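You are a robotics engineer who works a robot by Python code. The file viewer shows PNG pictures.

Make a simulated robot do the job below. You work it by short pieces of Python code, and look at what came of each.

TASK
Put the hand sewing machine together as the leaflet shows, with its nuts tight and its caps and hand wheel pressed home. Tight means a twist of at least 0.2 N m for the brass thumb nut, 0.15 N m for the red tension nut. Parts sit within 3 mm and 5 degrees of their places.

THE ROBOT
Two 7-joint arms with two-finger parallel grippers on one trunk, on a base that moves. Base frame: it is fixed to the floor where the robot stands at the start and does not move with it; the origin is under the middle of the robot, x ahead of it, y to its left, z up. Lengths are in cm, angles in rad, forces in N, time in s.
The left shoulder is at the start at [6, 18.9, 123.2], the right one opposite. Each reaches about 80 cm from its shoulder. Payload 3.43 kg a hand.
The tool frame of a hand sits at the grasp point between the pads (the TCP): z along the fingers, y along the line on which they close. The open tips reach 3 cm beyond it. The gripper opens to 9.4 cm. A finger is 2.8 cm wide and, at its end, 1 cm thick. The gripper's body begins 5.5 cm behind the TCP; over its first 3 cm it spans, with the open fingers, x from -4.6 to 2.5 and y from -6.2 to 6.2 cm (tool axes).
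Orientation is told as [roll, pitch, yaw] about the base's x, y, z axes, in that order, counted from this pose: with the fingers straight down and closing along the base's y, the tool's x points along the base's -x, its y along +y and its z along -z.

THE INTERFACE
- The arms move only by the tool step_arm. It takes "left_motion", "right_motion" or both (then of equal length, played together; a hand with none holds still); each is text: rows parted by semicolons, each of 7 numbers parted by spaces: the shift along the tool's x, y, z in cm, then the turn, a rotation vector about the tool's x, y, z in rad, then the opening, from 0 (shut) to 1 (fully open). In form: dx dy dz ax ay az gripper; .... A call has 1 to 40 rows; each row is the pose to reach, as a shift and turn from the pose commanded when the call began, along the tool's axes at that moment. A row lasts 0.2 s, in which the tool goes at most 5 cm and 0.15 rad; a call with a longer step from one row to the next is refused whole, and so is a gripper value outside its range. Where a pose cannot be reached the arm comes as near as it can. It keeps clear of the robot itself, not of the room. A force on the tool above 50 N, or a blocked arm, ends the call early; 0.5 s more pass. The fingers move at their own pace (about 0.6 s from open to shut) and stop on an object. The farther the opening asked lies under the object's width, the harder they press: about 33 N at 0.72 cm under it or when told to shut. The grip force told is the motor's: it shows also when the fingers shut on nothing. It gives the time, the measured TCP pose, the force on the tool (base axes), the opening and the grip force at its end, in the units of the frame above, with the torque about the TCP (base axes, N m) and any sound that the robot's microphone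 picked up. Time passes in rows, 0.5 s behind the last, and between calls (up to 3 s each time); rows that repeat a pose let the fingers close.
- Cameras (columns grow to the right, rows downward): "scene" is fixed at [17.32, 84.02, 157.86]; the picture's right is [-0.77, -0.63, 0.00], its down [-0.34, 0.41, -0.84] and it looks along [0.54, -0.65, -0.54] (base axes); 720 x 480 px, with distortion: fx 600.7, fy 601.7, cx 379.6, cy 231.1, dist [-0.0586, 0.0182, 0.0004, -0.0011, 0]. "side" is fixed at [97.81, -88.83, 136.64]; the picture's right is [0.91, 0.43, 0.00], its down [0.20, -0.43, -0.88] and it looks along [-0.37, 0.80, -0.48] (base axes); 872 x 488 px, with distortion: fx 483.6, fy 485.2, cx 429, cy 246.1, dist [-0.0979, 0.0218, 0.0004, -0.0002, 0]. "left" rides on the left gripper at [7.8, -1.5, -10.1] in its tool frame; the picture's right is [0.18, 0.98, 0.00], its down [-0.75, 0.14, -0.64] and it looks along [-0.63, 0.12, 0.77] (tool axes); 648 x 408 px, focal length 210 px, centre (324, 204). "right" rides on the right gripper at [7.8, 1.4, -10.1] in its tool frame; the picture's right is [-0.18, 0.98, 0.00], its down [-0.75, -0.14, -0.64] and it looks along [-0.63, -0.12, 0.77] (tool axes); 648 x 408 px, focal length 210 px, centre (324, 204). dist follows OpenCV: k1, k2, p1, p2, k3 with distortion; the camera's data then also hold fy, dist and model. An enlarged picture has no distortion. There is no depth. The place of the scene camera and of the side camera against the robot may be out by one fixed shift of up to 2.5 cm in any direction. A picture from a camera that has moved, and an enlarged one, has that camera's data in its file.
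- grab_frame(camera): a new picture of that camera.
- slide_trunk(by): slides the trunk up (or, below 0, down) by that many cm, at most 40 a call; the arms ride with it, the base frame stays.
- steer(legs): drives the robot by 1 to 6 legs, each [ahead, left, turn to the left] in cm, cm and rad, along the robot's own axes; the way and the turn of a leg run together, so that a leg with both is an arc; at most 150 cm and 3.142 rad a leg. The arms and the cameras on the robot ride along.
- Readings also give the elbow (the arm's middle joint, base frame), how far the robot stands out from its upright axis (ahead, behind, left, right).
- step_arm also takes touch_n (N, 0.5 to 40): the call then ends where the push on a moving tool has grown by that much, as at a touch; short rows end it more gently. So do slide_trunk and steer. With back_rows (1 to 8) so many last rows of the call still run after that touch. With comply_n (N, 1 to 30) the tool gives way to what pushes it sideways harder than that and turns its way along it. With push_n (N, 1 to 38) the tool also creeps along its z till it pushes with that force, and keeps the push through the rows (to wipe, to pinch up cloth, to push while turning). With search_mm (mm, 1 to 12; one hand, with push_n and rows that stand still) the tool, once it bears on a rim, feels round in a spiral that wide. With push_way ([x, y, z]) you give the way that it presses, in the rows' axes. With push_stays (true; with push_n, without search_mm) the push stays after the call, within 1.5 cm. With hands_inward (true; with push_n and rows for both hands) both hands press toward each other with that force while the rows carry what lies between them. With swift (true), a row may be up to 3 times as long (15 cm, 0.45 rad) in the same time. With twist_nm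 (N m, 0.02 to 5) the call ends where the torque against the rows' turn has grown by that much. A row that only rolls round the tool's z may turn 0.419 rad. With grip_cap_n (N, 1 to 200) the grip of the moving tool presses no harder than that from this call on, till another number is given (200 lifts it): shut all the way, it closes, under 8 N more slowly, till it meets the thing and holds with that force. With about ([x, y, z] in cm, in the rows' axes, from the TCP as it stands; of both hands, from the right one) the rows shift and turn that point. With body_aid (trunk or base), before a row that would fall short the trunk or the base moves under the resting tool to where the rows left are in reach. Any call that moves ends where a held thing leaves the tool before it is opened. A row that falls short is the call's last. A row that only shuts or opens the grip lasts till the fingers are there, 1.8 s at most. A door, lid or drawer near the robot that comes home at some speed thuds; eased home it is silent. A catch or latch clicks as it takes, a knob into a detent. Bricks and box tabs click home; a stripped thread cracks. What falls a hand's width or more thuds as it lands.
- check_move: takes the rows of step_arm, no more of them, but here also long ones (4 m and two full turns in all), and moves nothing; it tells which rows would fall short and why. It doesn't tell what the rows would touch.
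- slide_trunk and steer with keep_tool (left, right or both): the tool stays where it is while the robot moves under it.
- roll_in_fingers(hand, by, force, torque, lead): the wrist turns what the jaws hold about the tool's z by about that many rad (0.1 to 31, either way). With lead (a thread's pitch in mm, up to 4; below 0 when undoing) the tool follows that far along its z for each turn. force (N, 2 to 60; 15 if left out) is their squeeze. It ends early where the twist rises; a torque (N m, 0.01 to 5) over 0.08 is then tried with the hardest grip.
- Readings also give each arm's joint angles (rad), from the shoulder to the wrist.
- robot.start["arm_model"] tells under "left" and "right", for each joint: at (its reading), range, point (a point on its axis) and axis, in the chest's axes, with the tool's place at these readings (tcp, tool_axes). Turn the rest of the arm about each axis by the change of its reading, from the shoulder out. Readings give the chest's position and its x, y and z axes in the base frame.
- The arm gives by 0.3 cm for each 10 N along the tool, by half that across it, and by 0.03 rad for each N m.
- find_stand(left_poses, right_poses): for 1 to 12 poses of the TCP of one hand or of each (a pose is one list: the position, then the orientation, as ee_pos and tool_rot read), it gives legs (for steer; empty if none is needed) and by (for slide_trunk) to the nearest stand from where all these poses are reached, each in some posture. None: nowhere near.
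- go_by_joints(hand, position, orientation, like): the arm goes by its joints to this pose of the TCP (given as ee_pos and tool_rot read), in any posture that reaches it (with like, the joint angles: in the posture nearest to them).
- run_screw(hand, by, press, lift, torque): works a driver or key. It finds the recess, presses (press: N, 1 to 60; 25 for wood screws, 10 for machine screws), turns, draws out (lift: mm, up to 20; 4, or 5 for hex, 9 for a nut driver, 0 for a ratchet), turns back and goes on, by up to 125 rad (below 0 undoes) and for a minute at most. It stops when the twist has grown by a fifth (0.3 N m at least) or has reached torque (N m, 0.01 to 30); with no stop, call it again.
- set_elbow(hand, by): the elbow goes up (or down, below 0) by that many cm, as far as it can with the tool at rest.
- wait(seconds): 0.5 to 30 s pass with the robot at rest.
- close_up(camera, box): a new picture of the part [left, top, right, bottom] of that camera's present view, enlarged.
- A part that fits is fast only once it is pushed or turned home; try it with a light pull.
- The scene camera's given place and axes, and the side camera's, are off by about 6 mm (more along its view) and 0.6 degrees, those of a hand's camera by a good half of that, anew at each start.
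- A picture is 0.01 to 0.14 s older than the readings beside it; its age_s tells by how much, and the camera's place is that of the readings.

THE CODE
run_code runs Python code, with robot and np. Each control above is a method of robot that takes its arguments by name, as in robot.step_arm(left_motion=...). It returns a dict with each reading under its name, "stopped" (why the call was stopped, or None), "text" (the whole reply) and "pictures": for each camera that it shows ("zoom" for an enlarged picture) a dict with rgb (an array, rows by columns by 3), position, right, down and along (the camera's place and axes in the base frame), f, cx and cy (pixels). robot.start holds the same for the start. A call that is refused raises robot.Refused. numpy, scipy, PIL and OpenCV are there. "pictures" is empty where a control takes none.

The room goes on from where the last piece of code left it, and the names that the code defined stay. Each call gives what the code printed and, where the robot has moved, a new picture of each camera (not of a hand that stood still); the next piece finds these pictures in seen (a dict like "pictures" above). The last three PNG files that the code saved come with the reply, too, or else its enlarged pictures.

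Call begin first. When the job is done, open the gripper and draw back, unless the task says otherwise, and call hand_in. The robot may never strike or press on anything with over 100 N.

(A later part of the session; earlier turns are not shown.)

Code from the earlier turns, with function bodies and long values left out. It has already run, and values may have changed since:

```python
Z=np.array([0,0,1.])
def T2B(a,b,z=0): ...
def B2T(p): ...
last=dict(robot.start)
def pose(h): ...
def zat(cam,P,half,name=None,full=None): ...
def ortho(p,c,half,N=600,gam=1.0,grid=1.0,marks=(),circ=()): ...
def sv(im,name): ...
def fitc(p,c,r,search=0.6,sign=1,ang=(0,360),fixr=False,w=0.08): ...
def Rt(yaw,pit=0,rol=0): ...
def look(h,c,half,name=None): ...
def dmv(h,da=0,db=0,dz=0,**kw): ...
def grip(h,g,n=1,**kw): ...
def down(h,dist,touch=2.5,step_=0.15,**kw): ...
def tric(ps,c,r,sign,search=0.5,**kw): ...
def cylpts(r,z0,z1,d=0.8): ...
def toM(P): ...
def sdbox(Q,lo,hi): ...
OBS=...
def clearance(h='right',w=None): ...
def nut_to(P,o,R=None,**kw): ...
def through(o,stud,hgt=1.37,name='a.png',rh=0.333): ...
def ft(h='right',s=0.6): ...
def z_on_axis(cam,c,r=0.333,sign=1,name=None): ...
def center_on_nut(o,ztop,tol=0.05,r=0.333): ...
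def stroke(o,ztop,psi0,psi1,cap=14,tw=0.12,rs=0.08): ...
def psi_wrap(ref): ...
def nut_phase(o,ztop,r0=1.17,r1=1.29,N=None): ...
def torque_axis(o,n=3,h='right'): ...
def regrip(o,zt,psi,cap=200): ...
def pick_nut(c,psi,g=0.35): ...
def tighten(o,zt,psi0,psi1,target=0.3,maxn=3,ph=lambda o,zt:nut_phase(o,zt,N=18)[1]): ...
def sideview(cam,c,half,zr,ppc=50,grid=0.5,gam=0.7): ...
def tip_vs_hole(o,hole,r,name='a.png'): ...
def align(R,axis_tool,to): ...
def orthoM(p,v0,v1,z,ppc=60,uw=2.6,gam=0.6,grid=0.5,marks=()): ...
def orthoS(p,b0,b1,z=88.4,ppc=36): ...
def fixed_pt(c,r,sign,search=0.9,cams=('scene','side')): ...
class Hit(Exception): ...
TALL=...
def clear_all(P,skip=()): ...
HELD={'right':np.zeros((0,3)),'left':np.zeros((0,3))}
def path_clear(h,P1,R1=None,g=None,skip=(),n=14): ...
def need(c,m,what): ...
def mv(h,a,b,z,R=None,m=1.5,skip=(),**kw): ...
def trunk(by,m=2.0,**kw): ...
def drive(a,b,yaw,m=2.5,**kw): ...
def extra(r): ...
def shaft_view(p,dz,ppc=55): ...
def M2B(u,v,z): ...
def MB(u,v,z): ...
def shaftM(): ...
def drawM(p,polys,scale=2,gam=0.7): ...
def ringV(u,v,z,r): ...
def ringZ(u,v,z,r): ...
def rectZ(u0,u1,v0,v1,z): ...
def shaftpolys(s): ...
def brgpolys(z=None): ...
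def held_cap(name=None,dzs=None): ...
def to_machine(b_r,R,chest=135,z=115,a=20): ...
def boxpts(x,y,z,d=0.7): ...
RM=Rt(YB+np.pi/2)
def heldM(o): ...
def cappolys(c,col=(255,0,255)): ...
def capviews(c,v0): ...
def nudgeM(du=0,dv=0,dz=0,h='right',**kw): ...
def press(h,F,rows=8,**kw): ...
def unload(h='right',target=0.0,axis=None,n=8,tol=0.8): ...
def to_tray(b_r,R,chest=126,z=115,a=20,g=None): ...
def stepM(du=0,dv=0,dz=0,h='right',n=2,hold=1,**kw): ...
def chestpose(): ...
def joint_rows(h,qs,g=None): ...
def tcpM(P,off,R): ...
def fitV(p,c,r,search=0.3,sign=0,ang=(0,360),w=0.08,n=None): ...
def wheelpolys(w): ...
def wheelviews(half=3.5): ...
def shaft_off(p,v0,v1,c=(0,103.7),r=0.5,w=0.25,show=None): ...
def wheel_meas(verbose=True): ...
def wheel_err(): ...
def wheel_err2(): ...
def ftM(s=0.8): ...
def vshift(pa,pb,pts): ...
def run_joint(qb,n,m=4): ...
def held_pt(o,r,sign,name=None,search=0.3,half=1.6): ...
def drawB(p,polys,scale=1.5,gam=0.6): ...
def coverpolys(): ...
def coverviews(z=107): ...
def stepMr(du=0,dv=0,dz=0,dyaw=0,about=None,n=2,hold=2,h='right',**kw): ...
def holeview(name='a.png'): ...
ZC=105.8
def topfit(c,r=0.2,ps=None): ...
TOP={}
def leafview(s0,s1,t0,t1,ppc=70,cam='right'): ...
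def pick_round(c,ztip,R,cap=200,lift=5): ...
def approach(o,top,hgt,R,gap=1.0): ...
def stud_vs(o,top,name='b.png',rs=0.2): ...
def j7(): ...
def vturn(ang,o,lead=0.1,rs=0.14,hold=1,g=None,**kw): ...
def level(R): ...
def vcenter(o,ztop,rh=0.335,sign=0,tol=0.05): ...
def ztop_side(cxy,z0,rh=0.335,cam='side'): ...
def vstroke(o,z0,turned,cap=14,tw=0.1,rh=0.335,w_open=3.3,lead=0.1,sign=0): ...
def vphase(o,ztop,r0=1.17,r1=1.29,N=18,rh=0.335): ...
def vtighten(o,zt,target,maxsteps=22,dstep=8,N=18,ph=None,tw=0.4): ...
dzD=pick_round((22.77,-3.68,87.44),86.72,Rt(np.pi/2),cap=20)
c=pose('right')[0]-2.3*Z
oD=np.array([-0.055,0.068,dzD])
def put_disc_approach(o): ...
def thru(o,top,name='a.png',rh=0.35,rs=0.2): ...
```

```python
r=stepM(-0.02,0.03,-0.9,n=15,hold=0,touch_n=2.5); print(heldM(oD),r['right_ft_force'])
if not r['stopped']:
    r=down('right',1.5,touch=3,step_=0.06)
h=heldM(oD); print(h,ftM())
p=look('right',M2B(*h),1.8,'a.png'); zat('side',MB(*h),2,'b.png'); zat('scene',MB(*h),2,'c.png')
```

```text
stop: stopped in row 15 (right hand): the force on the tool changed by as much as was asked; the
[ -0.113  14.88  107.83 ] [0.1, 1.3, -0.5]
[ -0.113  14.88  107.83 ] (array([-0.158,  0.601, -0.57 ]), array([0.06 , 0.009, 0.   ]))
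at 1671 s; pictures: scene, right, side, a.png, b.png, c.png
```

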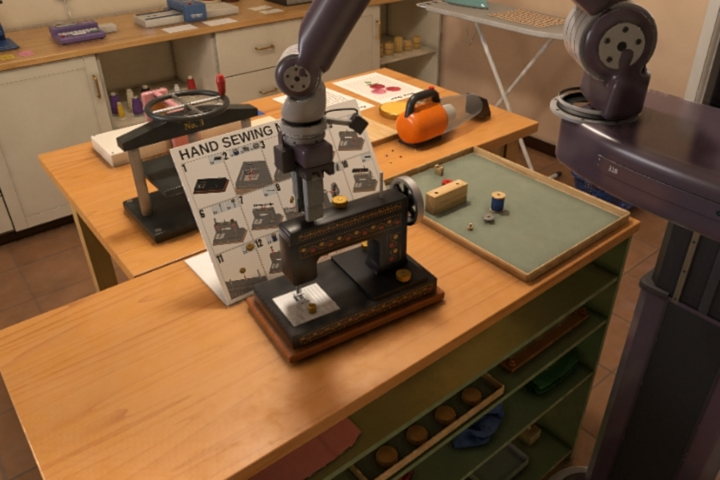

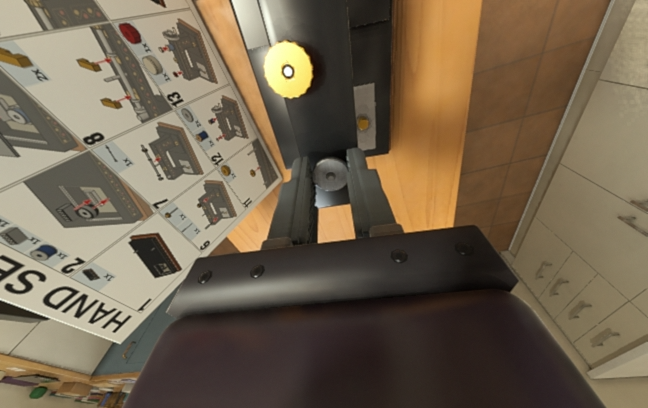

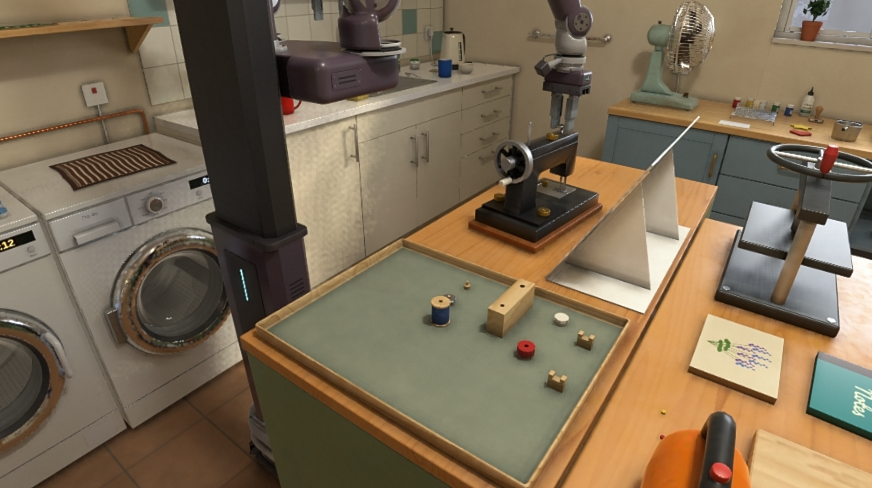

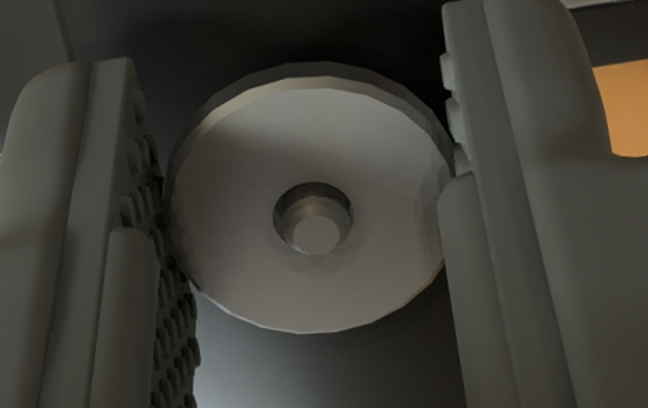

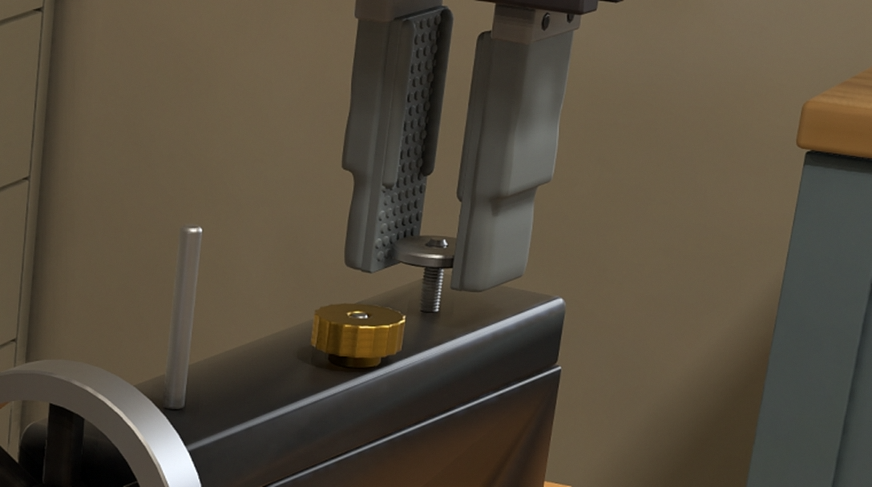

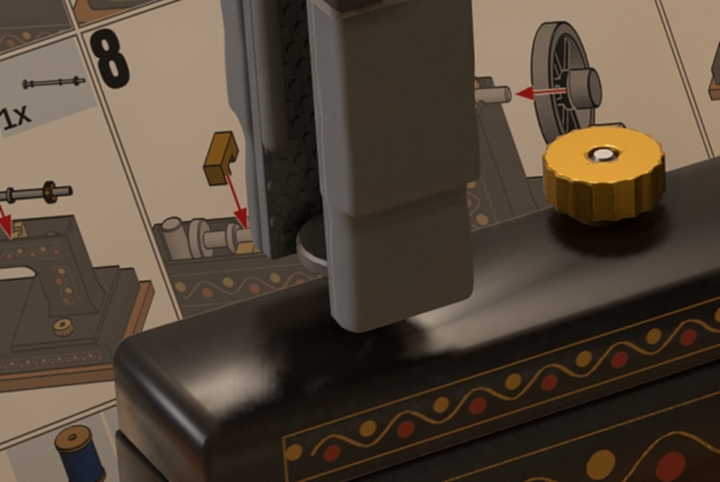

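```python
def slide_down(o,ztarget,touch=3.5,tries=5):
    for i in range(tries):
        h=heldM(o); dist=h[2]-ztarget
        if dist<0.07: break
        F,_=ftM(0.5); lat=np.clip(F[:2]*0.012,-0.05,0.05)*(np.abs(F[:2])>0.8)
        r=stepM(lat[0],lat[1],-dist,n=int(min(40,max(3,dist/0.07))),hold=0,touch_n=touch); h2=heldM(o); print('  at',h2,'F',r['right_ft_force'])
        if r['stopped'] and h[2]-h2[2]<0.08: break
    return heldM(o)
h=slide_down(oD,ZC+0.08+(3-dzD))
grip('right',3.3/9.4,2,quiet=True); HELD['right']=np.zeros((0,3))
dmv('right',dz=6,step_=1.0,touch_n=4)
c=MB(-0.06,14.87,106.3); zat('side',c,2,'b.png'); zat('scene',c,2,'c.png'); p=look('right',B2T(c),2,'a.png')
```

```text
stop: stopped in row 17 (right hand): the force on the tool changed by as much as was asked; the
  at [ -0.028  14.852 106.768] F [-1.0, 3.3, 0.0]
  at [ -0.055  14.924 106.735] F [0.3, 1.0, -0.1]
  at [  0.011  14.906 106.644] F [0.6, -0.4, 4.3]
  at [  0.001  14.907 106.642] F [-0.2, -0.9, 5.3]
  at [  0.007  14.904 106.642] F [0.9, -0.5, 8.2]
at 1686 s; pictures: scene, right, side, b.png, c.png, a.png
```

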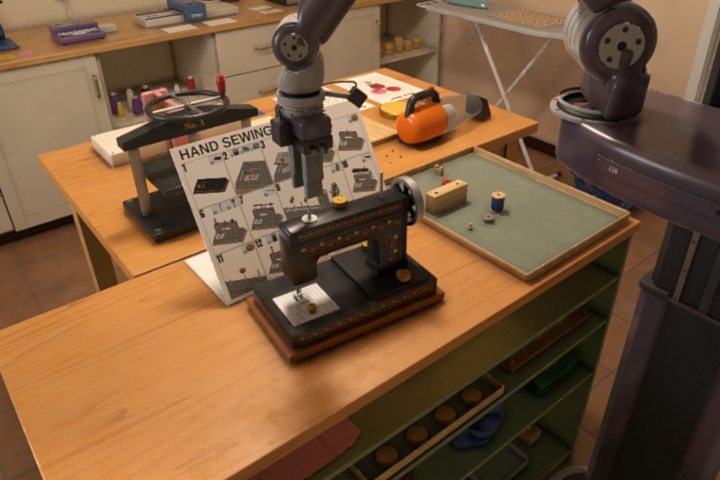

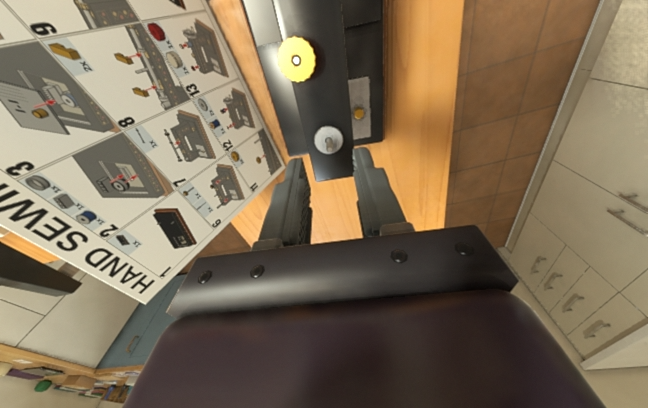

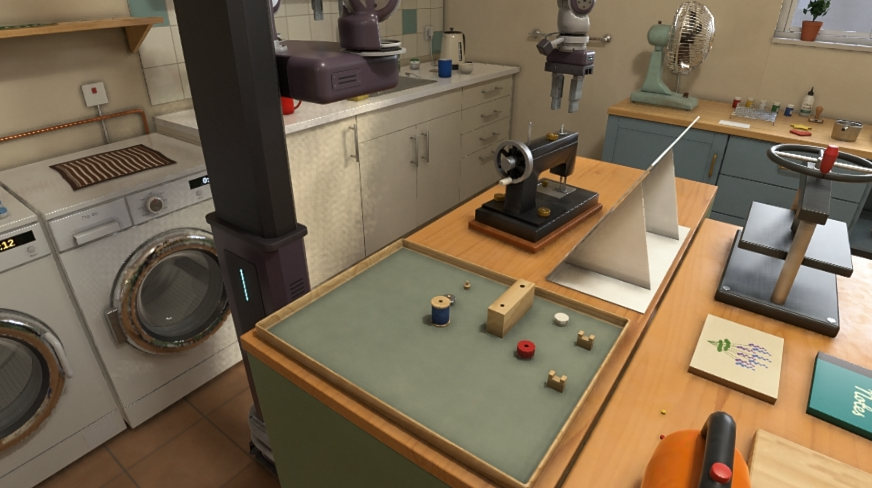

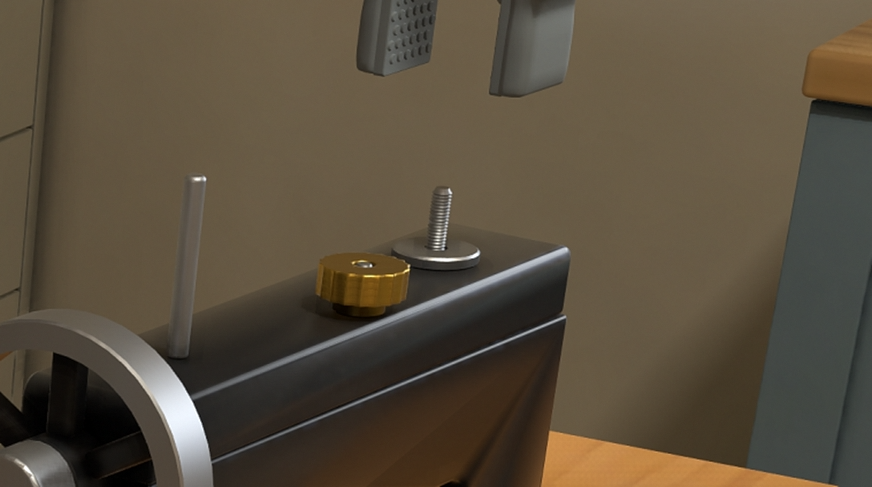

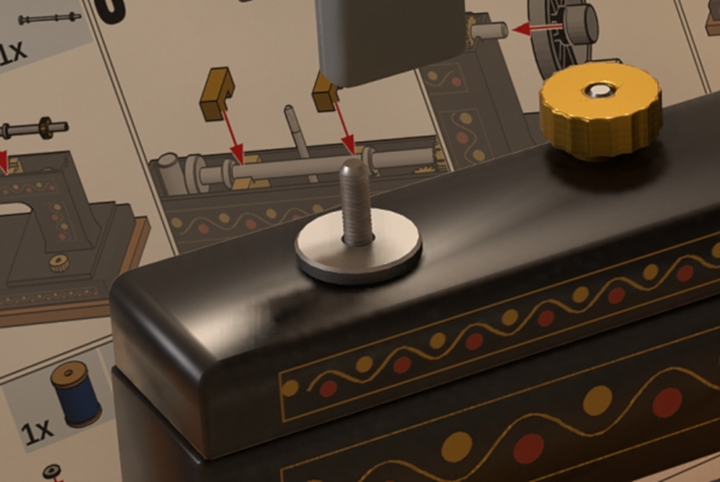

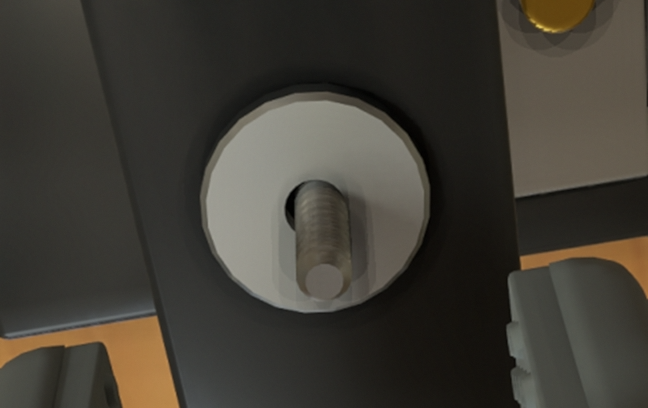

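```python
ZC=105.88
def slide_down(o,ztarget,touch=3.5,tries=5):
    for i in range(tries):
        h=heldM(o); dist=h[2]-ztarget
        if dist<0.07: break
        F,_=ftM(0.5); lat=np.clip(F[:2]*0.012,-0.05,0.05)*(np.abs(F[:2])>0.8)
        if F[2]>2.0: break
        r=stepM(lat[0],lat[1],-dist,n=int(min(40,max(3,dist/0.07))),hold=0,touch_n=touch); h2=heldM(o); print('  at',h2,'F',r['right_ft_force'])
        if r['stopped'] and h[2]-h2[2]<0.08: break
    return heldM(o)
to_tray(-44,Rt(np.pi/2),chest=123,z=117.5,g=3.6/9.4)
c=np.array([22.76,-9.70,87.45])
mv('right',c[0],c[1],95,Rt(np.pi/2),hold=2,m=0.8)
p=look('right',c,2.0); f=fitc(p,c,0.345,0.25,0); print(f)
dzD=pick_round(c,86.72,Rt(np.pi/2),cap=20)
oD=held_pt((0,0.05,dzD),0.345,0,None,half=1.8,search=0.2)
oD2=held_pt((oD[0],oD[1],dzD),1.24,0,None,half=1.8,search=0.12)
zat('side',pose('right')[0]-2.3*Z,2,'c.png')
assert np.linalg.norm(oD-oD2)<0.08
HELD['right']=cylpts(1.3,dzD,dzD+0.41,0.4)
to_machine(0,RM,chest=136,z=118)
approach(oD,TOP['tstud'],0.4,RM,gap=1.0)
r=stepM(0,0,TOP['tstud'][2]+0.4+0.15-heldM(oD)[2],n=8,hold=2,touch_n=3)
thru(oD,TOP['tstud'])
```

```text
robot at [-25.802 -42.968] 1.373 None
chest 123.14 None
[22.739 -9.702  0.342  0.004  0.68 ]
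servo [22.932 -9.674 91.037] err [ 0.122  0.026 -0.013]
at [22.986 -9.785 89.742] F [-1.3, -0.1, -0.6] free
servo [22.77  -9.702 89.627] err [-0.04  -0.002 -0.093]
right pos [71.27, -24.26, 89.55] rpy [0.003, -0.005, 1.371] F [0.3, 0.4, -0.2] M [-0.01, -0.01, -0.02] w 2.54 gf 9.3 stop: None
right pos [71.29, -24.26, 89.69] rpy [0.005, -0.005, 1.371] F [0.1, 0.0, 0.6] M [0.02, 0.01, 0.0] w 2.51 gf 18.5 stop: None
right pos [71.14, -24.05, 94.74] rpy [0.005, -0.005, 1.371] F [0.2, 0.2, -0.6] M [-0.02, 0.04, 0.0] w 2.51 gf 18.9 stop: None
held [-0.     0.067  2.285] [0.352 0.    0.551]
held [-0.014  0.069  2.285] [1.25  0.008 0.584]
chest 135.72 None
robot at [-25.848   0.459] 1.369 None
servo [ 20.88   39.071 111.757] err [ 0.006 -0.008 -0.029]
held [ -0.017  14.815 108.717] [-0.436 -0.303 -0.31 ]
at 1717 s; pictures: scene, right, side, c.png, a.png
```

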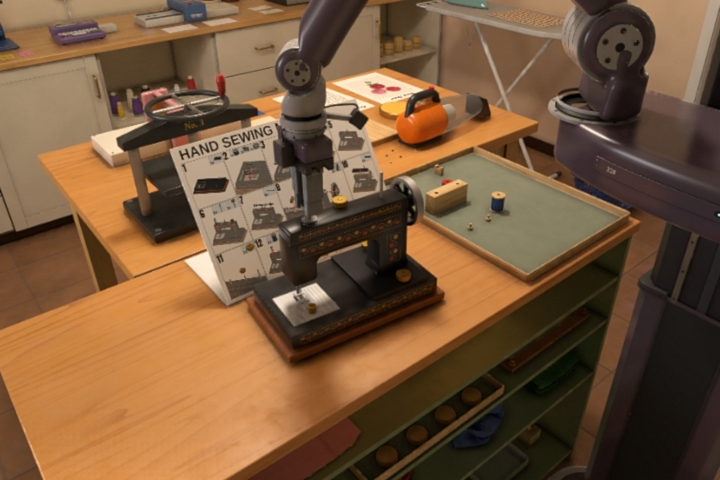

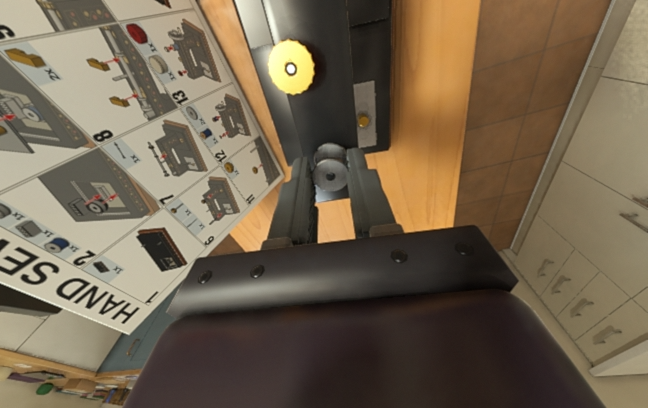

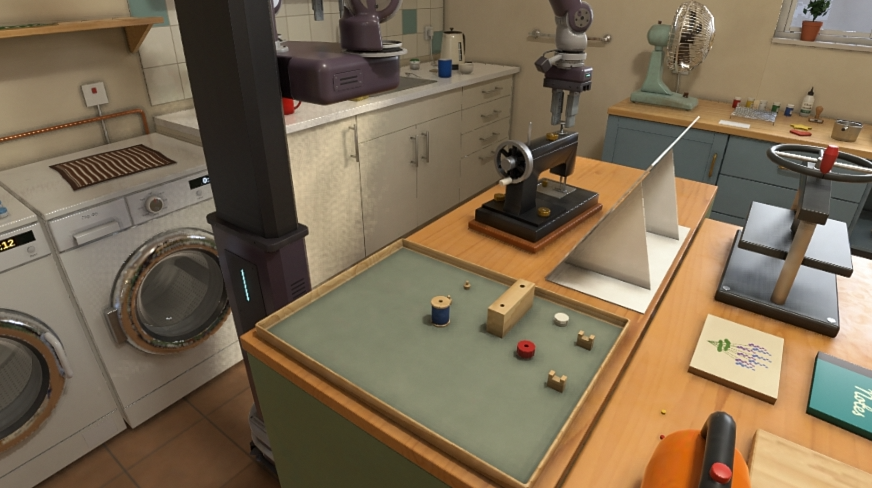

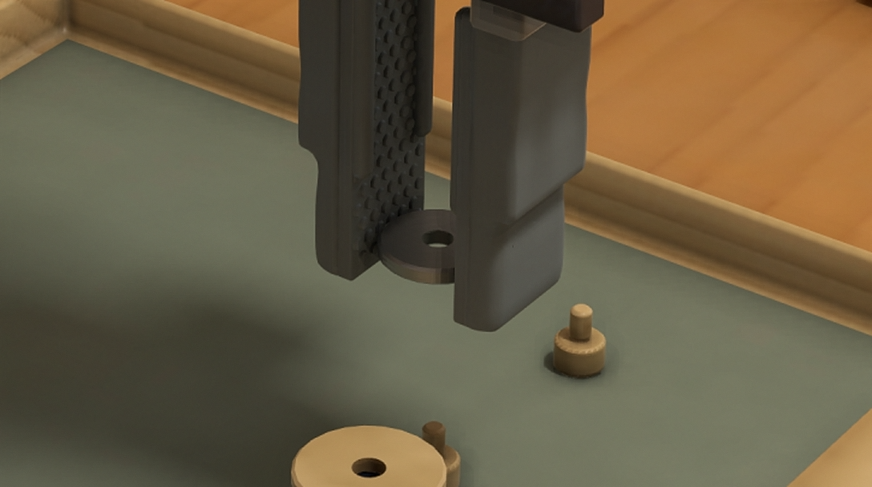

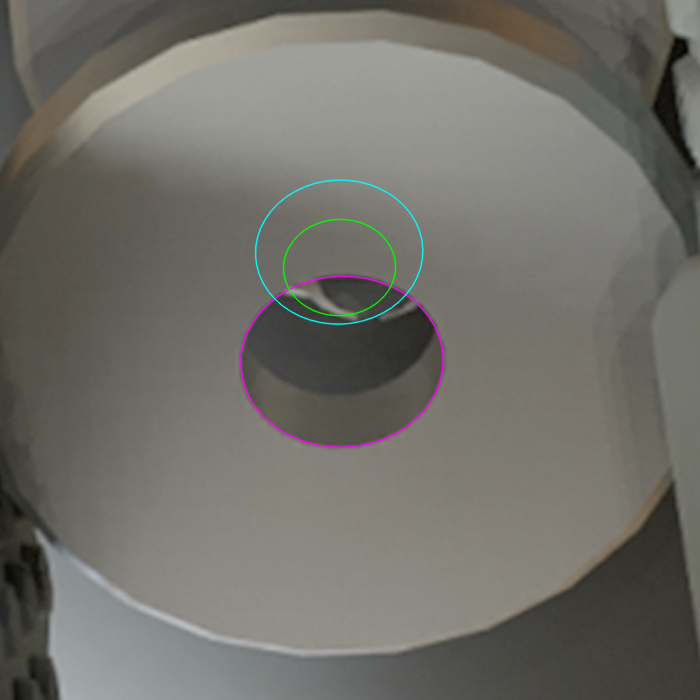

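```python
stepM(-0.10,-0.01,0,n=2,hold=2,touch_n=3)
thru(oD,TOP['tstud'])
r=stepM(0,0,-0.9,n=15,hold=0,touch_n=2.5); h=heldM(oD); print(h,r['right_ft_force'])
if h[2]<108.2:
    h=slide_down(oD,ZC+0.82)
print(h,ftM())
zat('side',MB(*h),2,'b.png'); zat('scene',MB(*h),2,'c.png')
```

```text
held [ -0.043  14.76  108.677] [-0.063 -0.316 -0.74 ]
[ -0.009  14.881 107.677] [0.2, -0.6, 0.6]
  stop: stopped in row 13 (right hand): the force on the tool changed by as much as was asked; the
  at [ -0.109  14.815 107.146] F [1.0, 0.5, 1.8]
  stop: stopped in row 5 (right hand): the force on the tool changed by as much as was asked; the 
  at [ -0.105  14.817 107.151] F [0.6, 0.3, 1.6]
[ -0.105  14.817 107.151] (array([0.307, 0.819, 1.75 ]), array([ 0.016, -0.016,  0.02 ]))
at 1729 s; pictures: scene, right, side, a.png, b.png, c.png
```

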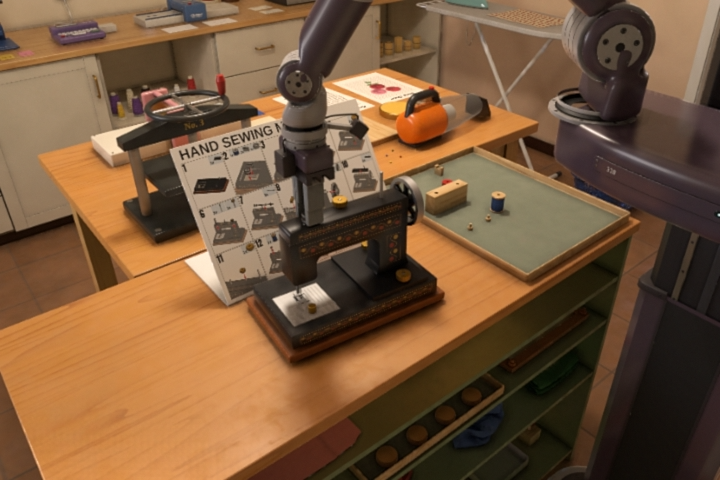

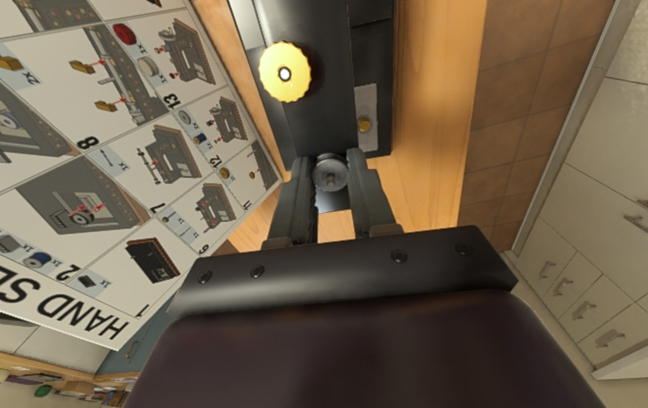

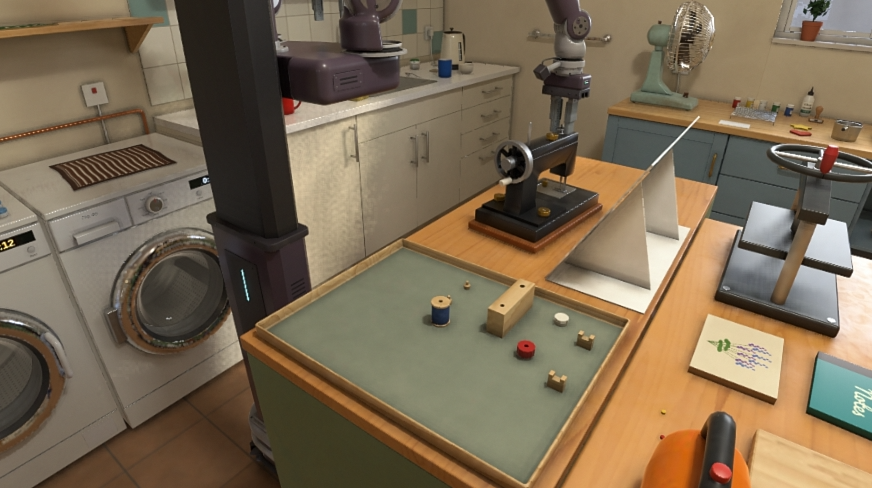

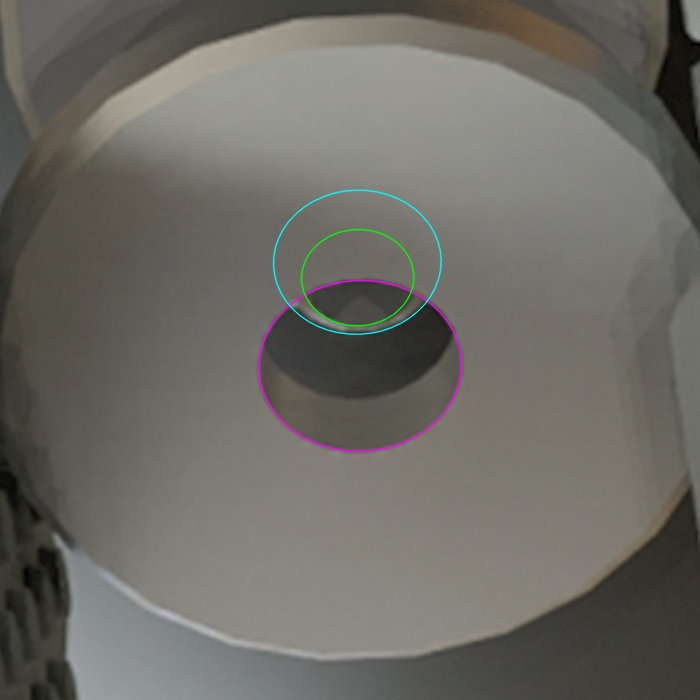

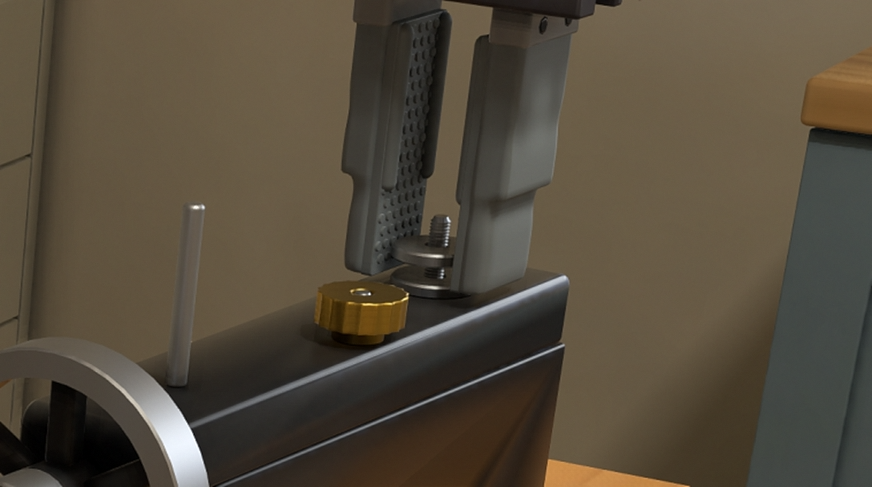

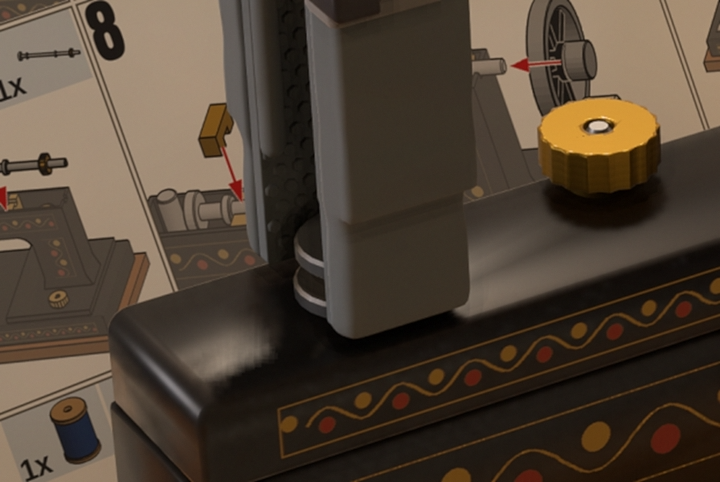

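```python
grip('right',3.3/9.4,2,quiet=True); HELD['right']=np.zeros((0,3))
dmv('right',dz=6,step_=1.0,touch_n=4)
c=MB(-0.06,14.87,106.3); p2=zat('side',c,2); p3=zat('scene',c,2)
sv(np.hstack([p2['rgb'][:482,112:760],p3['rgb']]),'c.png')
OBS['discs']=((-1.4,13.5,105.8),(1.3,16.2,106.75))
to_tray(-48,Rt(np.pi/2),chest=124,z=117.5,g=4.2/9.4)
cS=np.array([24.72,-14.88,90.54])
mv('right',cS[0],cS[1],97,Rt(np.pi/2),hold=2,m=0.8)
ps_=[look('right',cS,2.5),zat('side',T2B(*cS),2),zat('scene',T2B(*cS),2)]
cS=tric(ps_,cS,0.34,1,search=0.3); print(fitc(ps_[0],cS,1.5,0.2,0,w=0.15))
sv(ortho(ps_[0],cS,2.3,500,0.8,0.5),'a.png'); sv(sideview('side',cS,2.5,(86,91.5),80),'b.png')
```

```text
robot at [-25.775 -47.299] 1.375 None
chest 124.17 None
[ 24.64  -14.888  90.443] res [0.07  0.069 0.039] r [np.float64(0.357), np.float64(0.355), np.float64(0.342)] score [np.float64(0.89), np.float64(0.96), np.float64(0.86)]
[ 24.56  -14.979   1.627   0.021   0.394]
at 1740 s; pictures: scene, right, left, side, c.png, a.png, b.png
```

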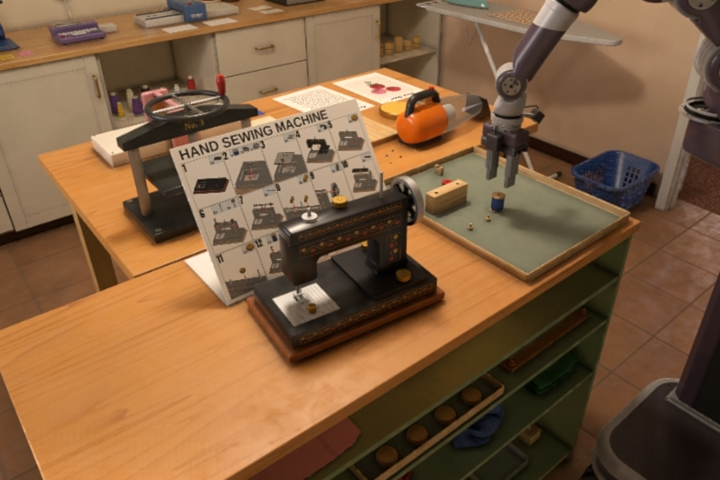

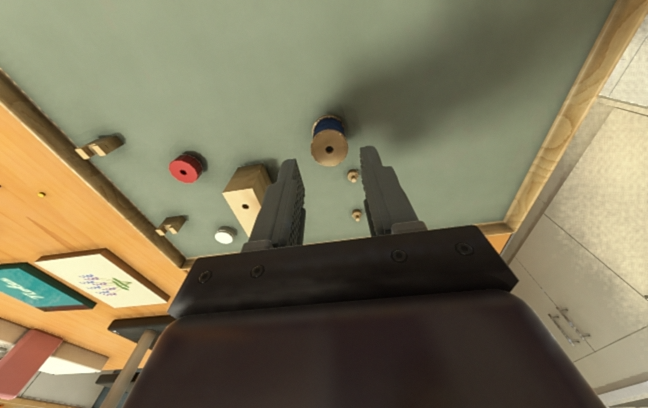

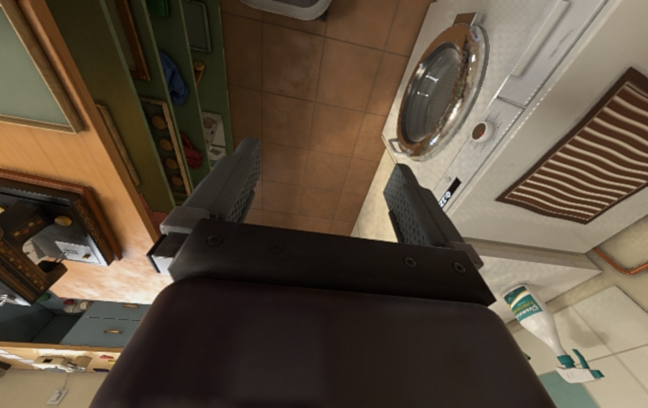

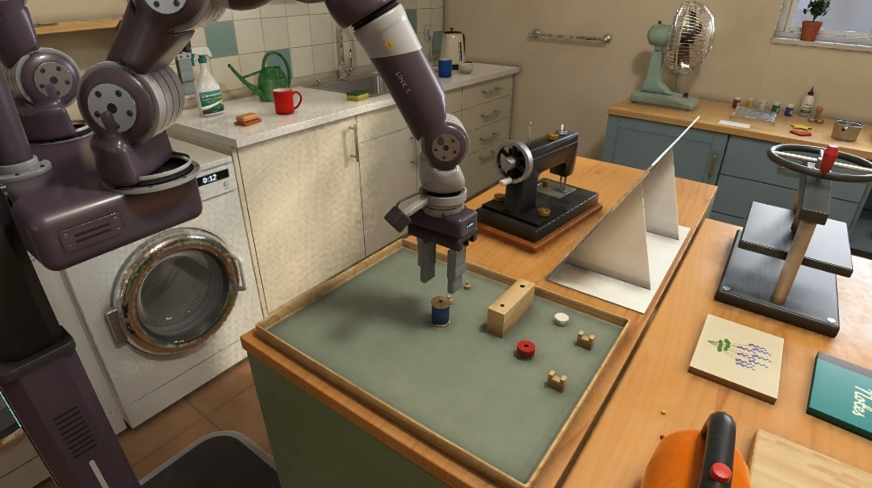

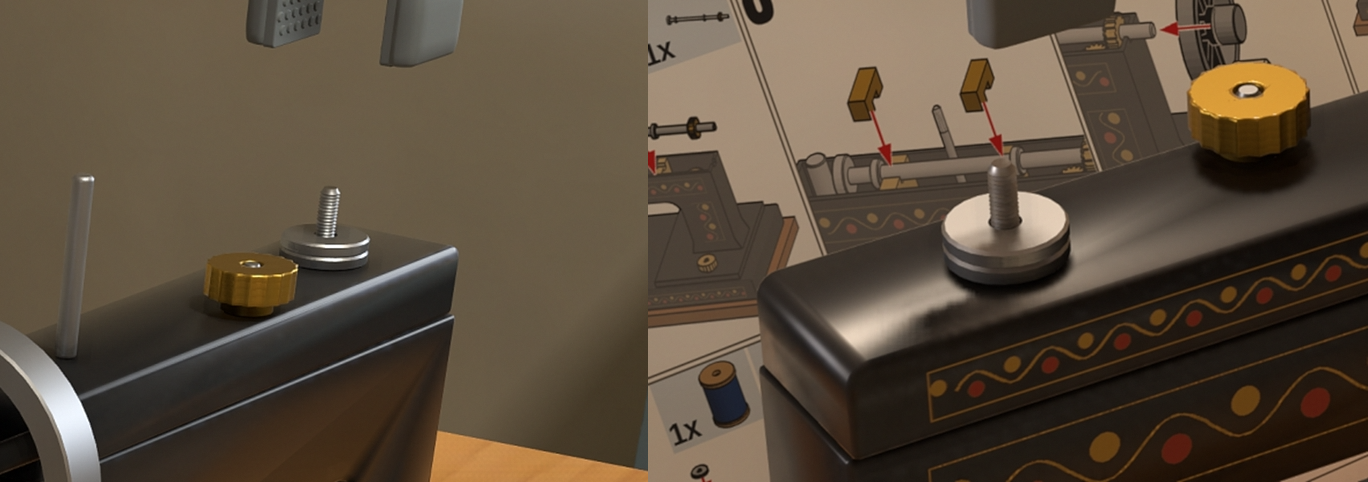

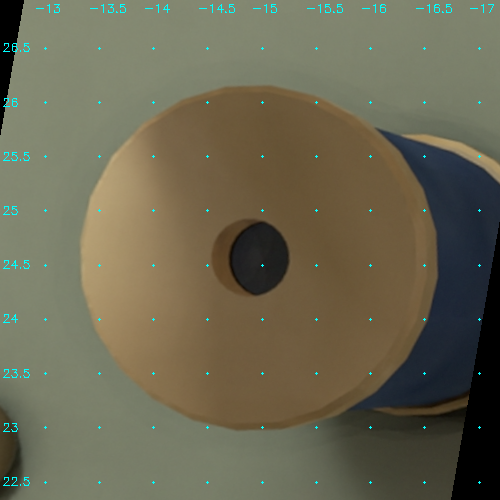

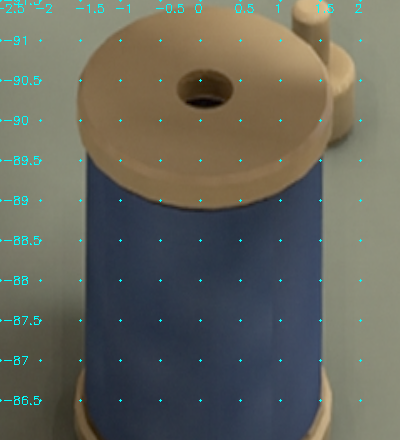

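```python
TALL.pop('spool')
cS=np.array([24.62,-14.89,90.43])
dzS=pick_round(cS,86.58,Rt(np.pi/2),cap=20,lift=6)
oSp=held_pt((0,0.05,dzS),0.355,1,'a.png',half=2.0,search=0.25)
zat('side',pose('right')[0]-1.3*Z,3,'c.png')
HELD['right']=cylpts(1.6,dzS,dzS+4.09,0.68)
to_machine(-14,RM,chest=138,z=121)
oB=oSp+np.array([0,0,4.08])
approach(oB,TOP['pin'],0.0,RM,gap=3.5)
d,sc=stud_vs(oB,TOP['pin'],rs=0.22); print(last['right_joint angles'])
```

```text
servo [ 24.565 -14.861  93.999] err [-0.105  0.029 -0.031]
at [ 24.626 -14.915  89.569] F [0.1, 0.2, 0.4] free
right pos [71.95, -29.55, 89.64] rpy [-0.003, -0.001, 1.368] F [0.1, 0.1, 0.6] M [0.0, -0.01, -0.01] w 2.96 gf 10.6 stop: None
right pos [71.94, -29.57, 89.64] rpy [-0.001, -0.002, 1.367] F [0.1, 0.4, 1.6] M [0.02, 0.02, 0.0] w 2.92 gf 19.1 stop: None
right pos [72.0, -29.54, 95.61] rpy [0.001, -0.002, 1.368] F [-0.1, 0.4, 0.0] M [0.01, -0.01, 0.02] w 2.92 gf 19.4 stop: None
held [ 0.08   0.041 -0.778] [0.362 0.    0.883]
chest 137.82 None
robot at [-25.962 -13.591] 1.376 None
servo [ 19.134  25.256 117.834] err [-0.011 -0.003  0.014]
stud [ -0.416   1.059 111.017] [0.193 0.016 0.593] held [ -0.055   0.849 114.531] diff [-0.362  0.209]
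[0.675, 0.485, 0.511, 1.48, -0.005, 0.663, -0.548]
at 1764 s; pictures: scene, right, left, side, a.png, c.png, b.png
```

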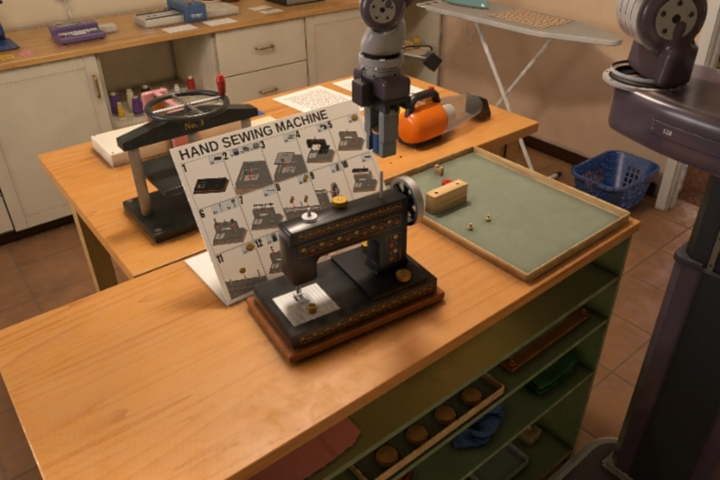

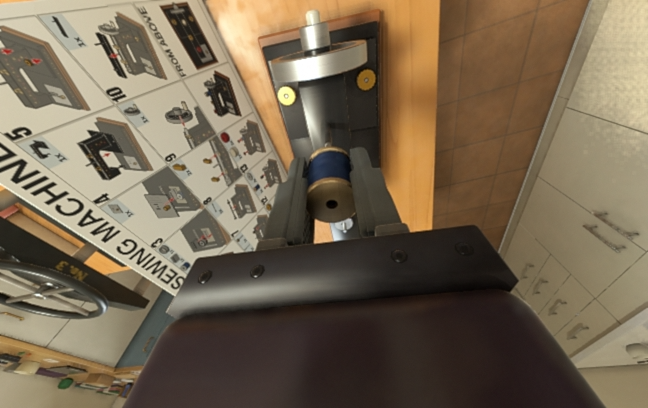

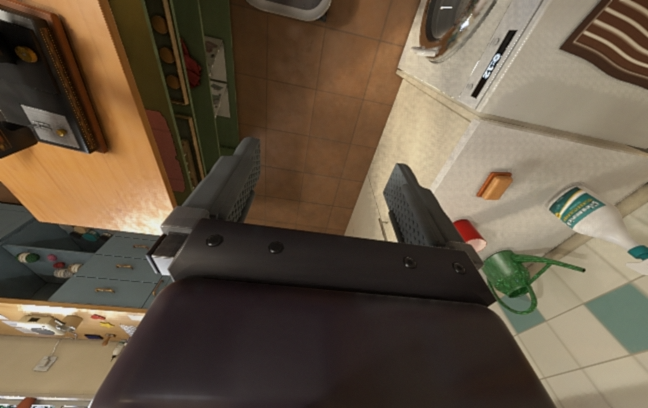

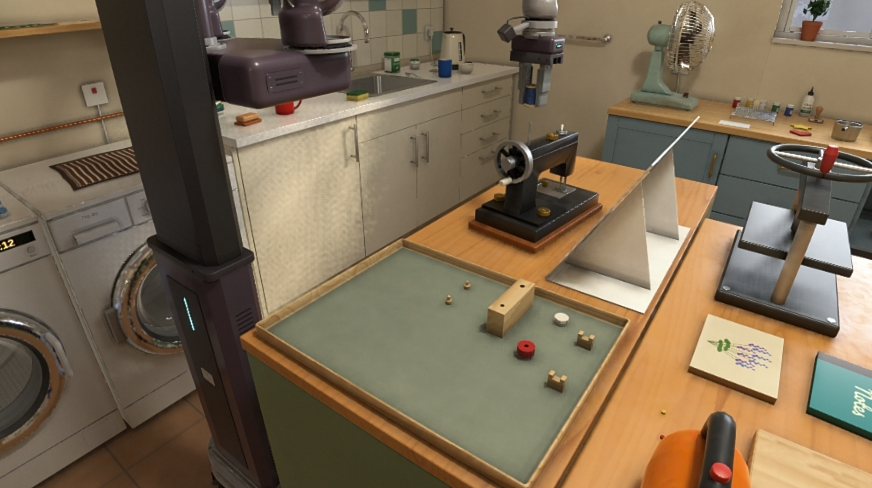

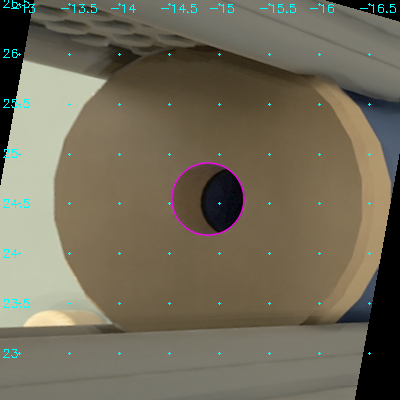

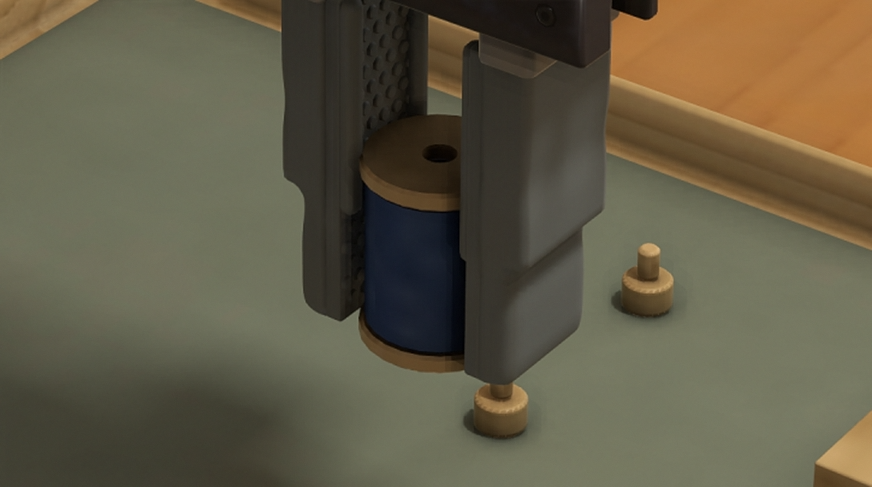

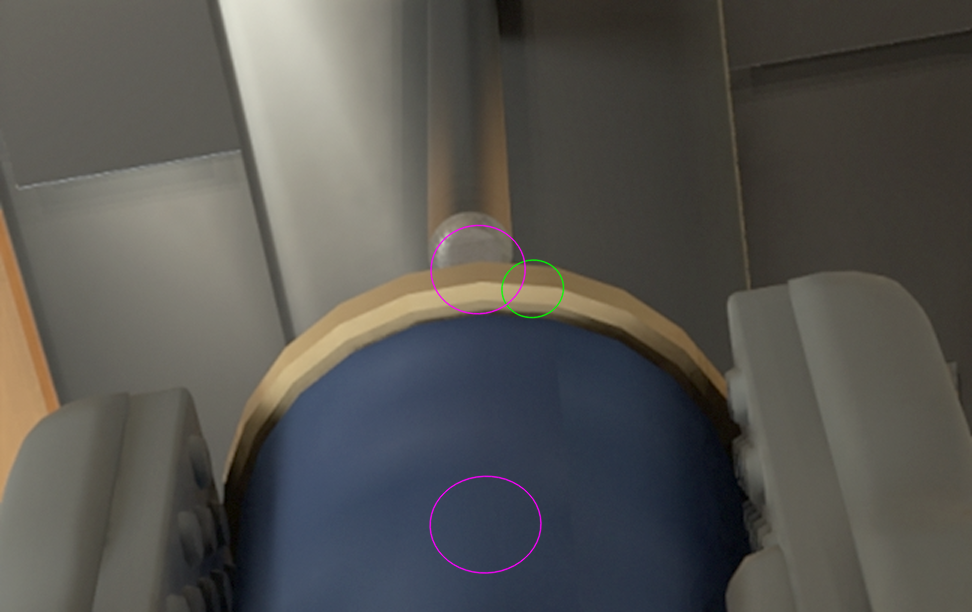

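```python
stepM(0.035,-0.08,-3.2,n=16,hold=2,touch_n=3)
h=heldM(oB); print(h)
def axisviews(h,top,rings,half=2.2):
    polys=[(ringZ(h[0],h[1],h[2]+dz,r),(255,0,255)) for dz,r in rings]+[(ringZ(top[0],top[1],top[2]-0.08,0.3),(0,255,0)),(ringZ(top[0],top[1],top[2]-2,0.3),(0,255,0))]
    for cam,n,k in (('scene','b.png',1.8),('side','c.png',1.6)):
        sv(drawM(zat(cam,MB(h[0],h[1],h[2]+0.5),half),polys,k),n)
    sv(drawM(look('right',M2B(h[0],h[1],h[2]),2.5),polys,1.5),'a.png')
axisviews(h,TOP['pin'],[(0.05,1.6),(4.03,1.6),(4.08,0.36)])
```

```text
[ -0.064   0.862 111.306]
at 1768 s; pictures: scene, right, side, b.png, c.png, a.png
```

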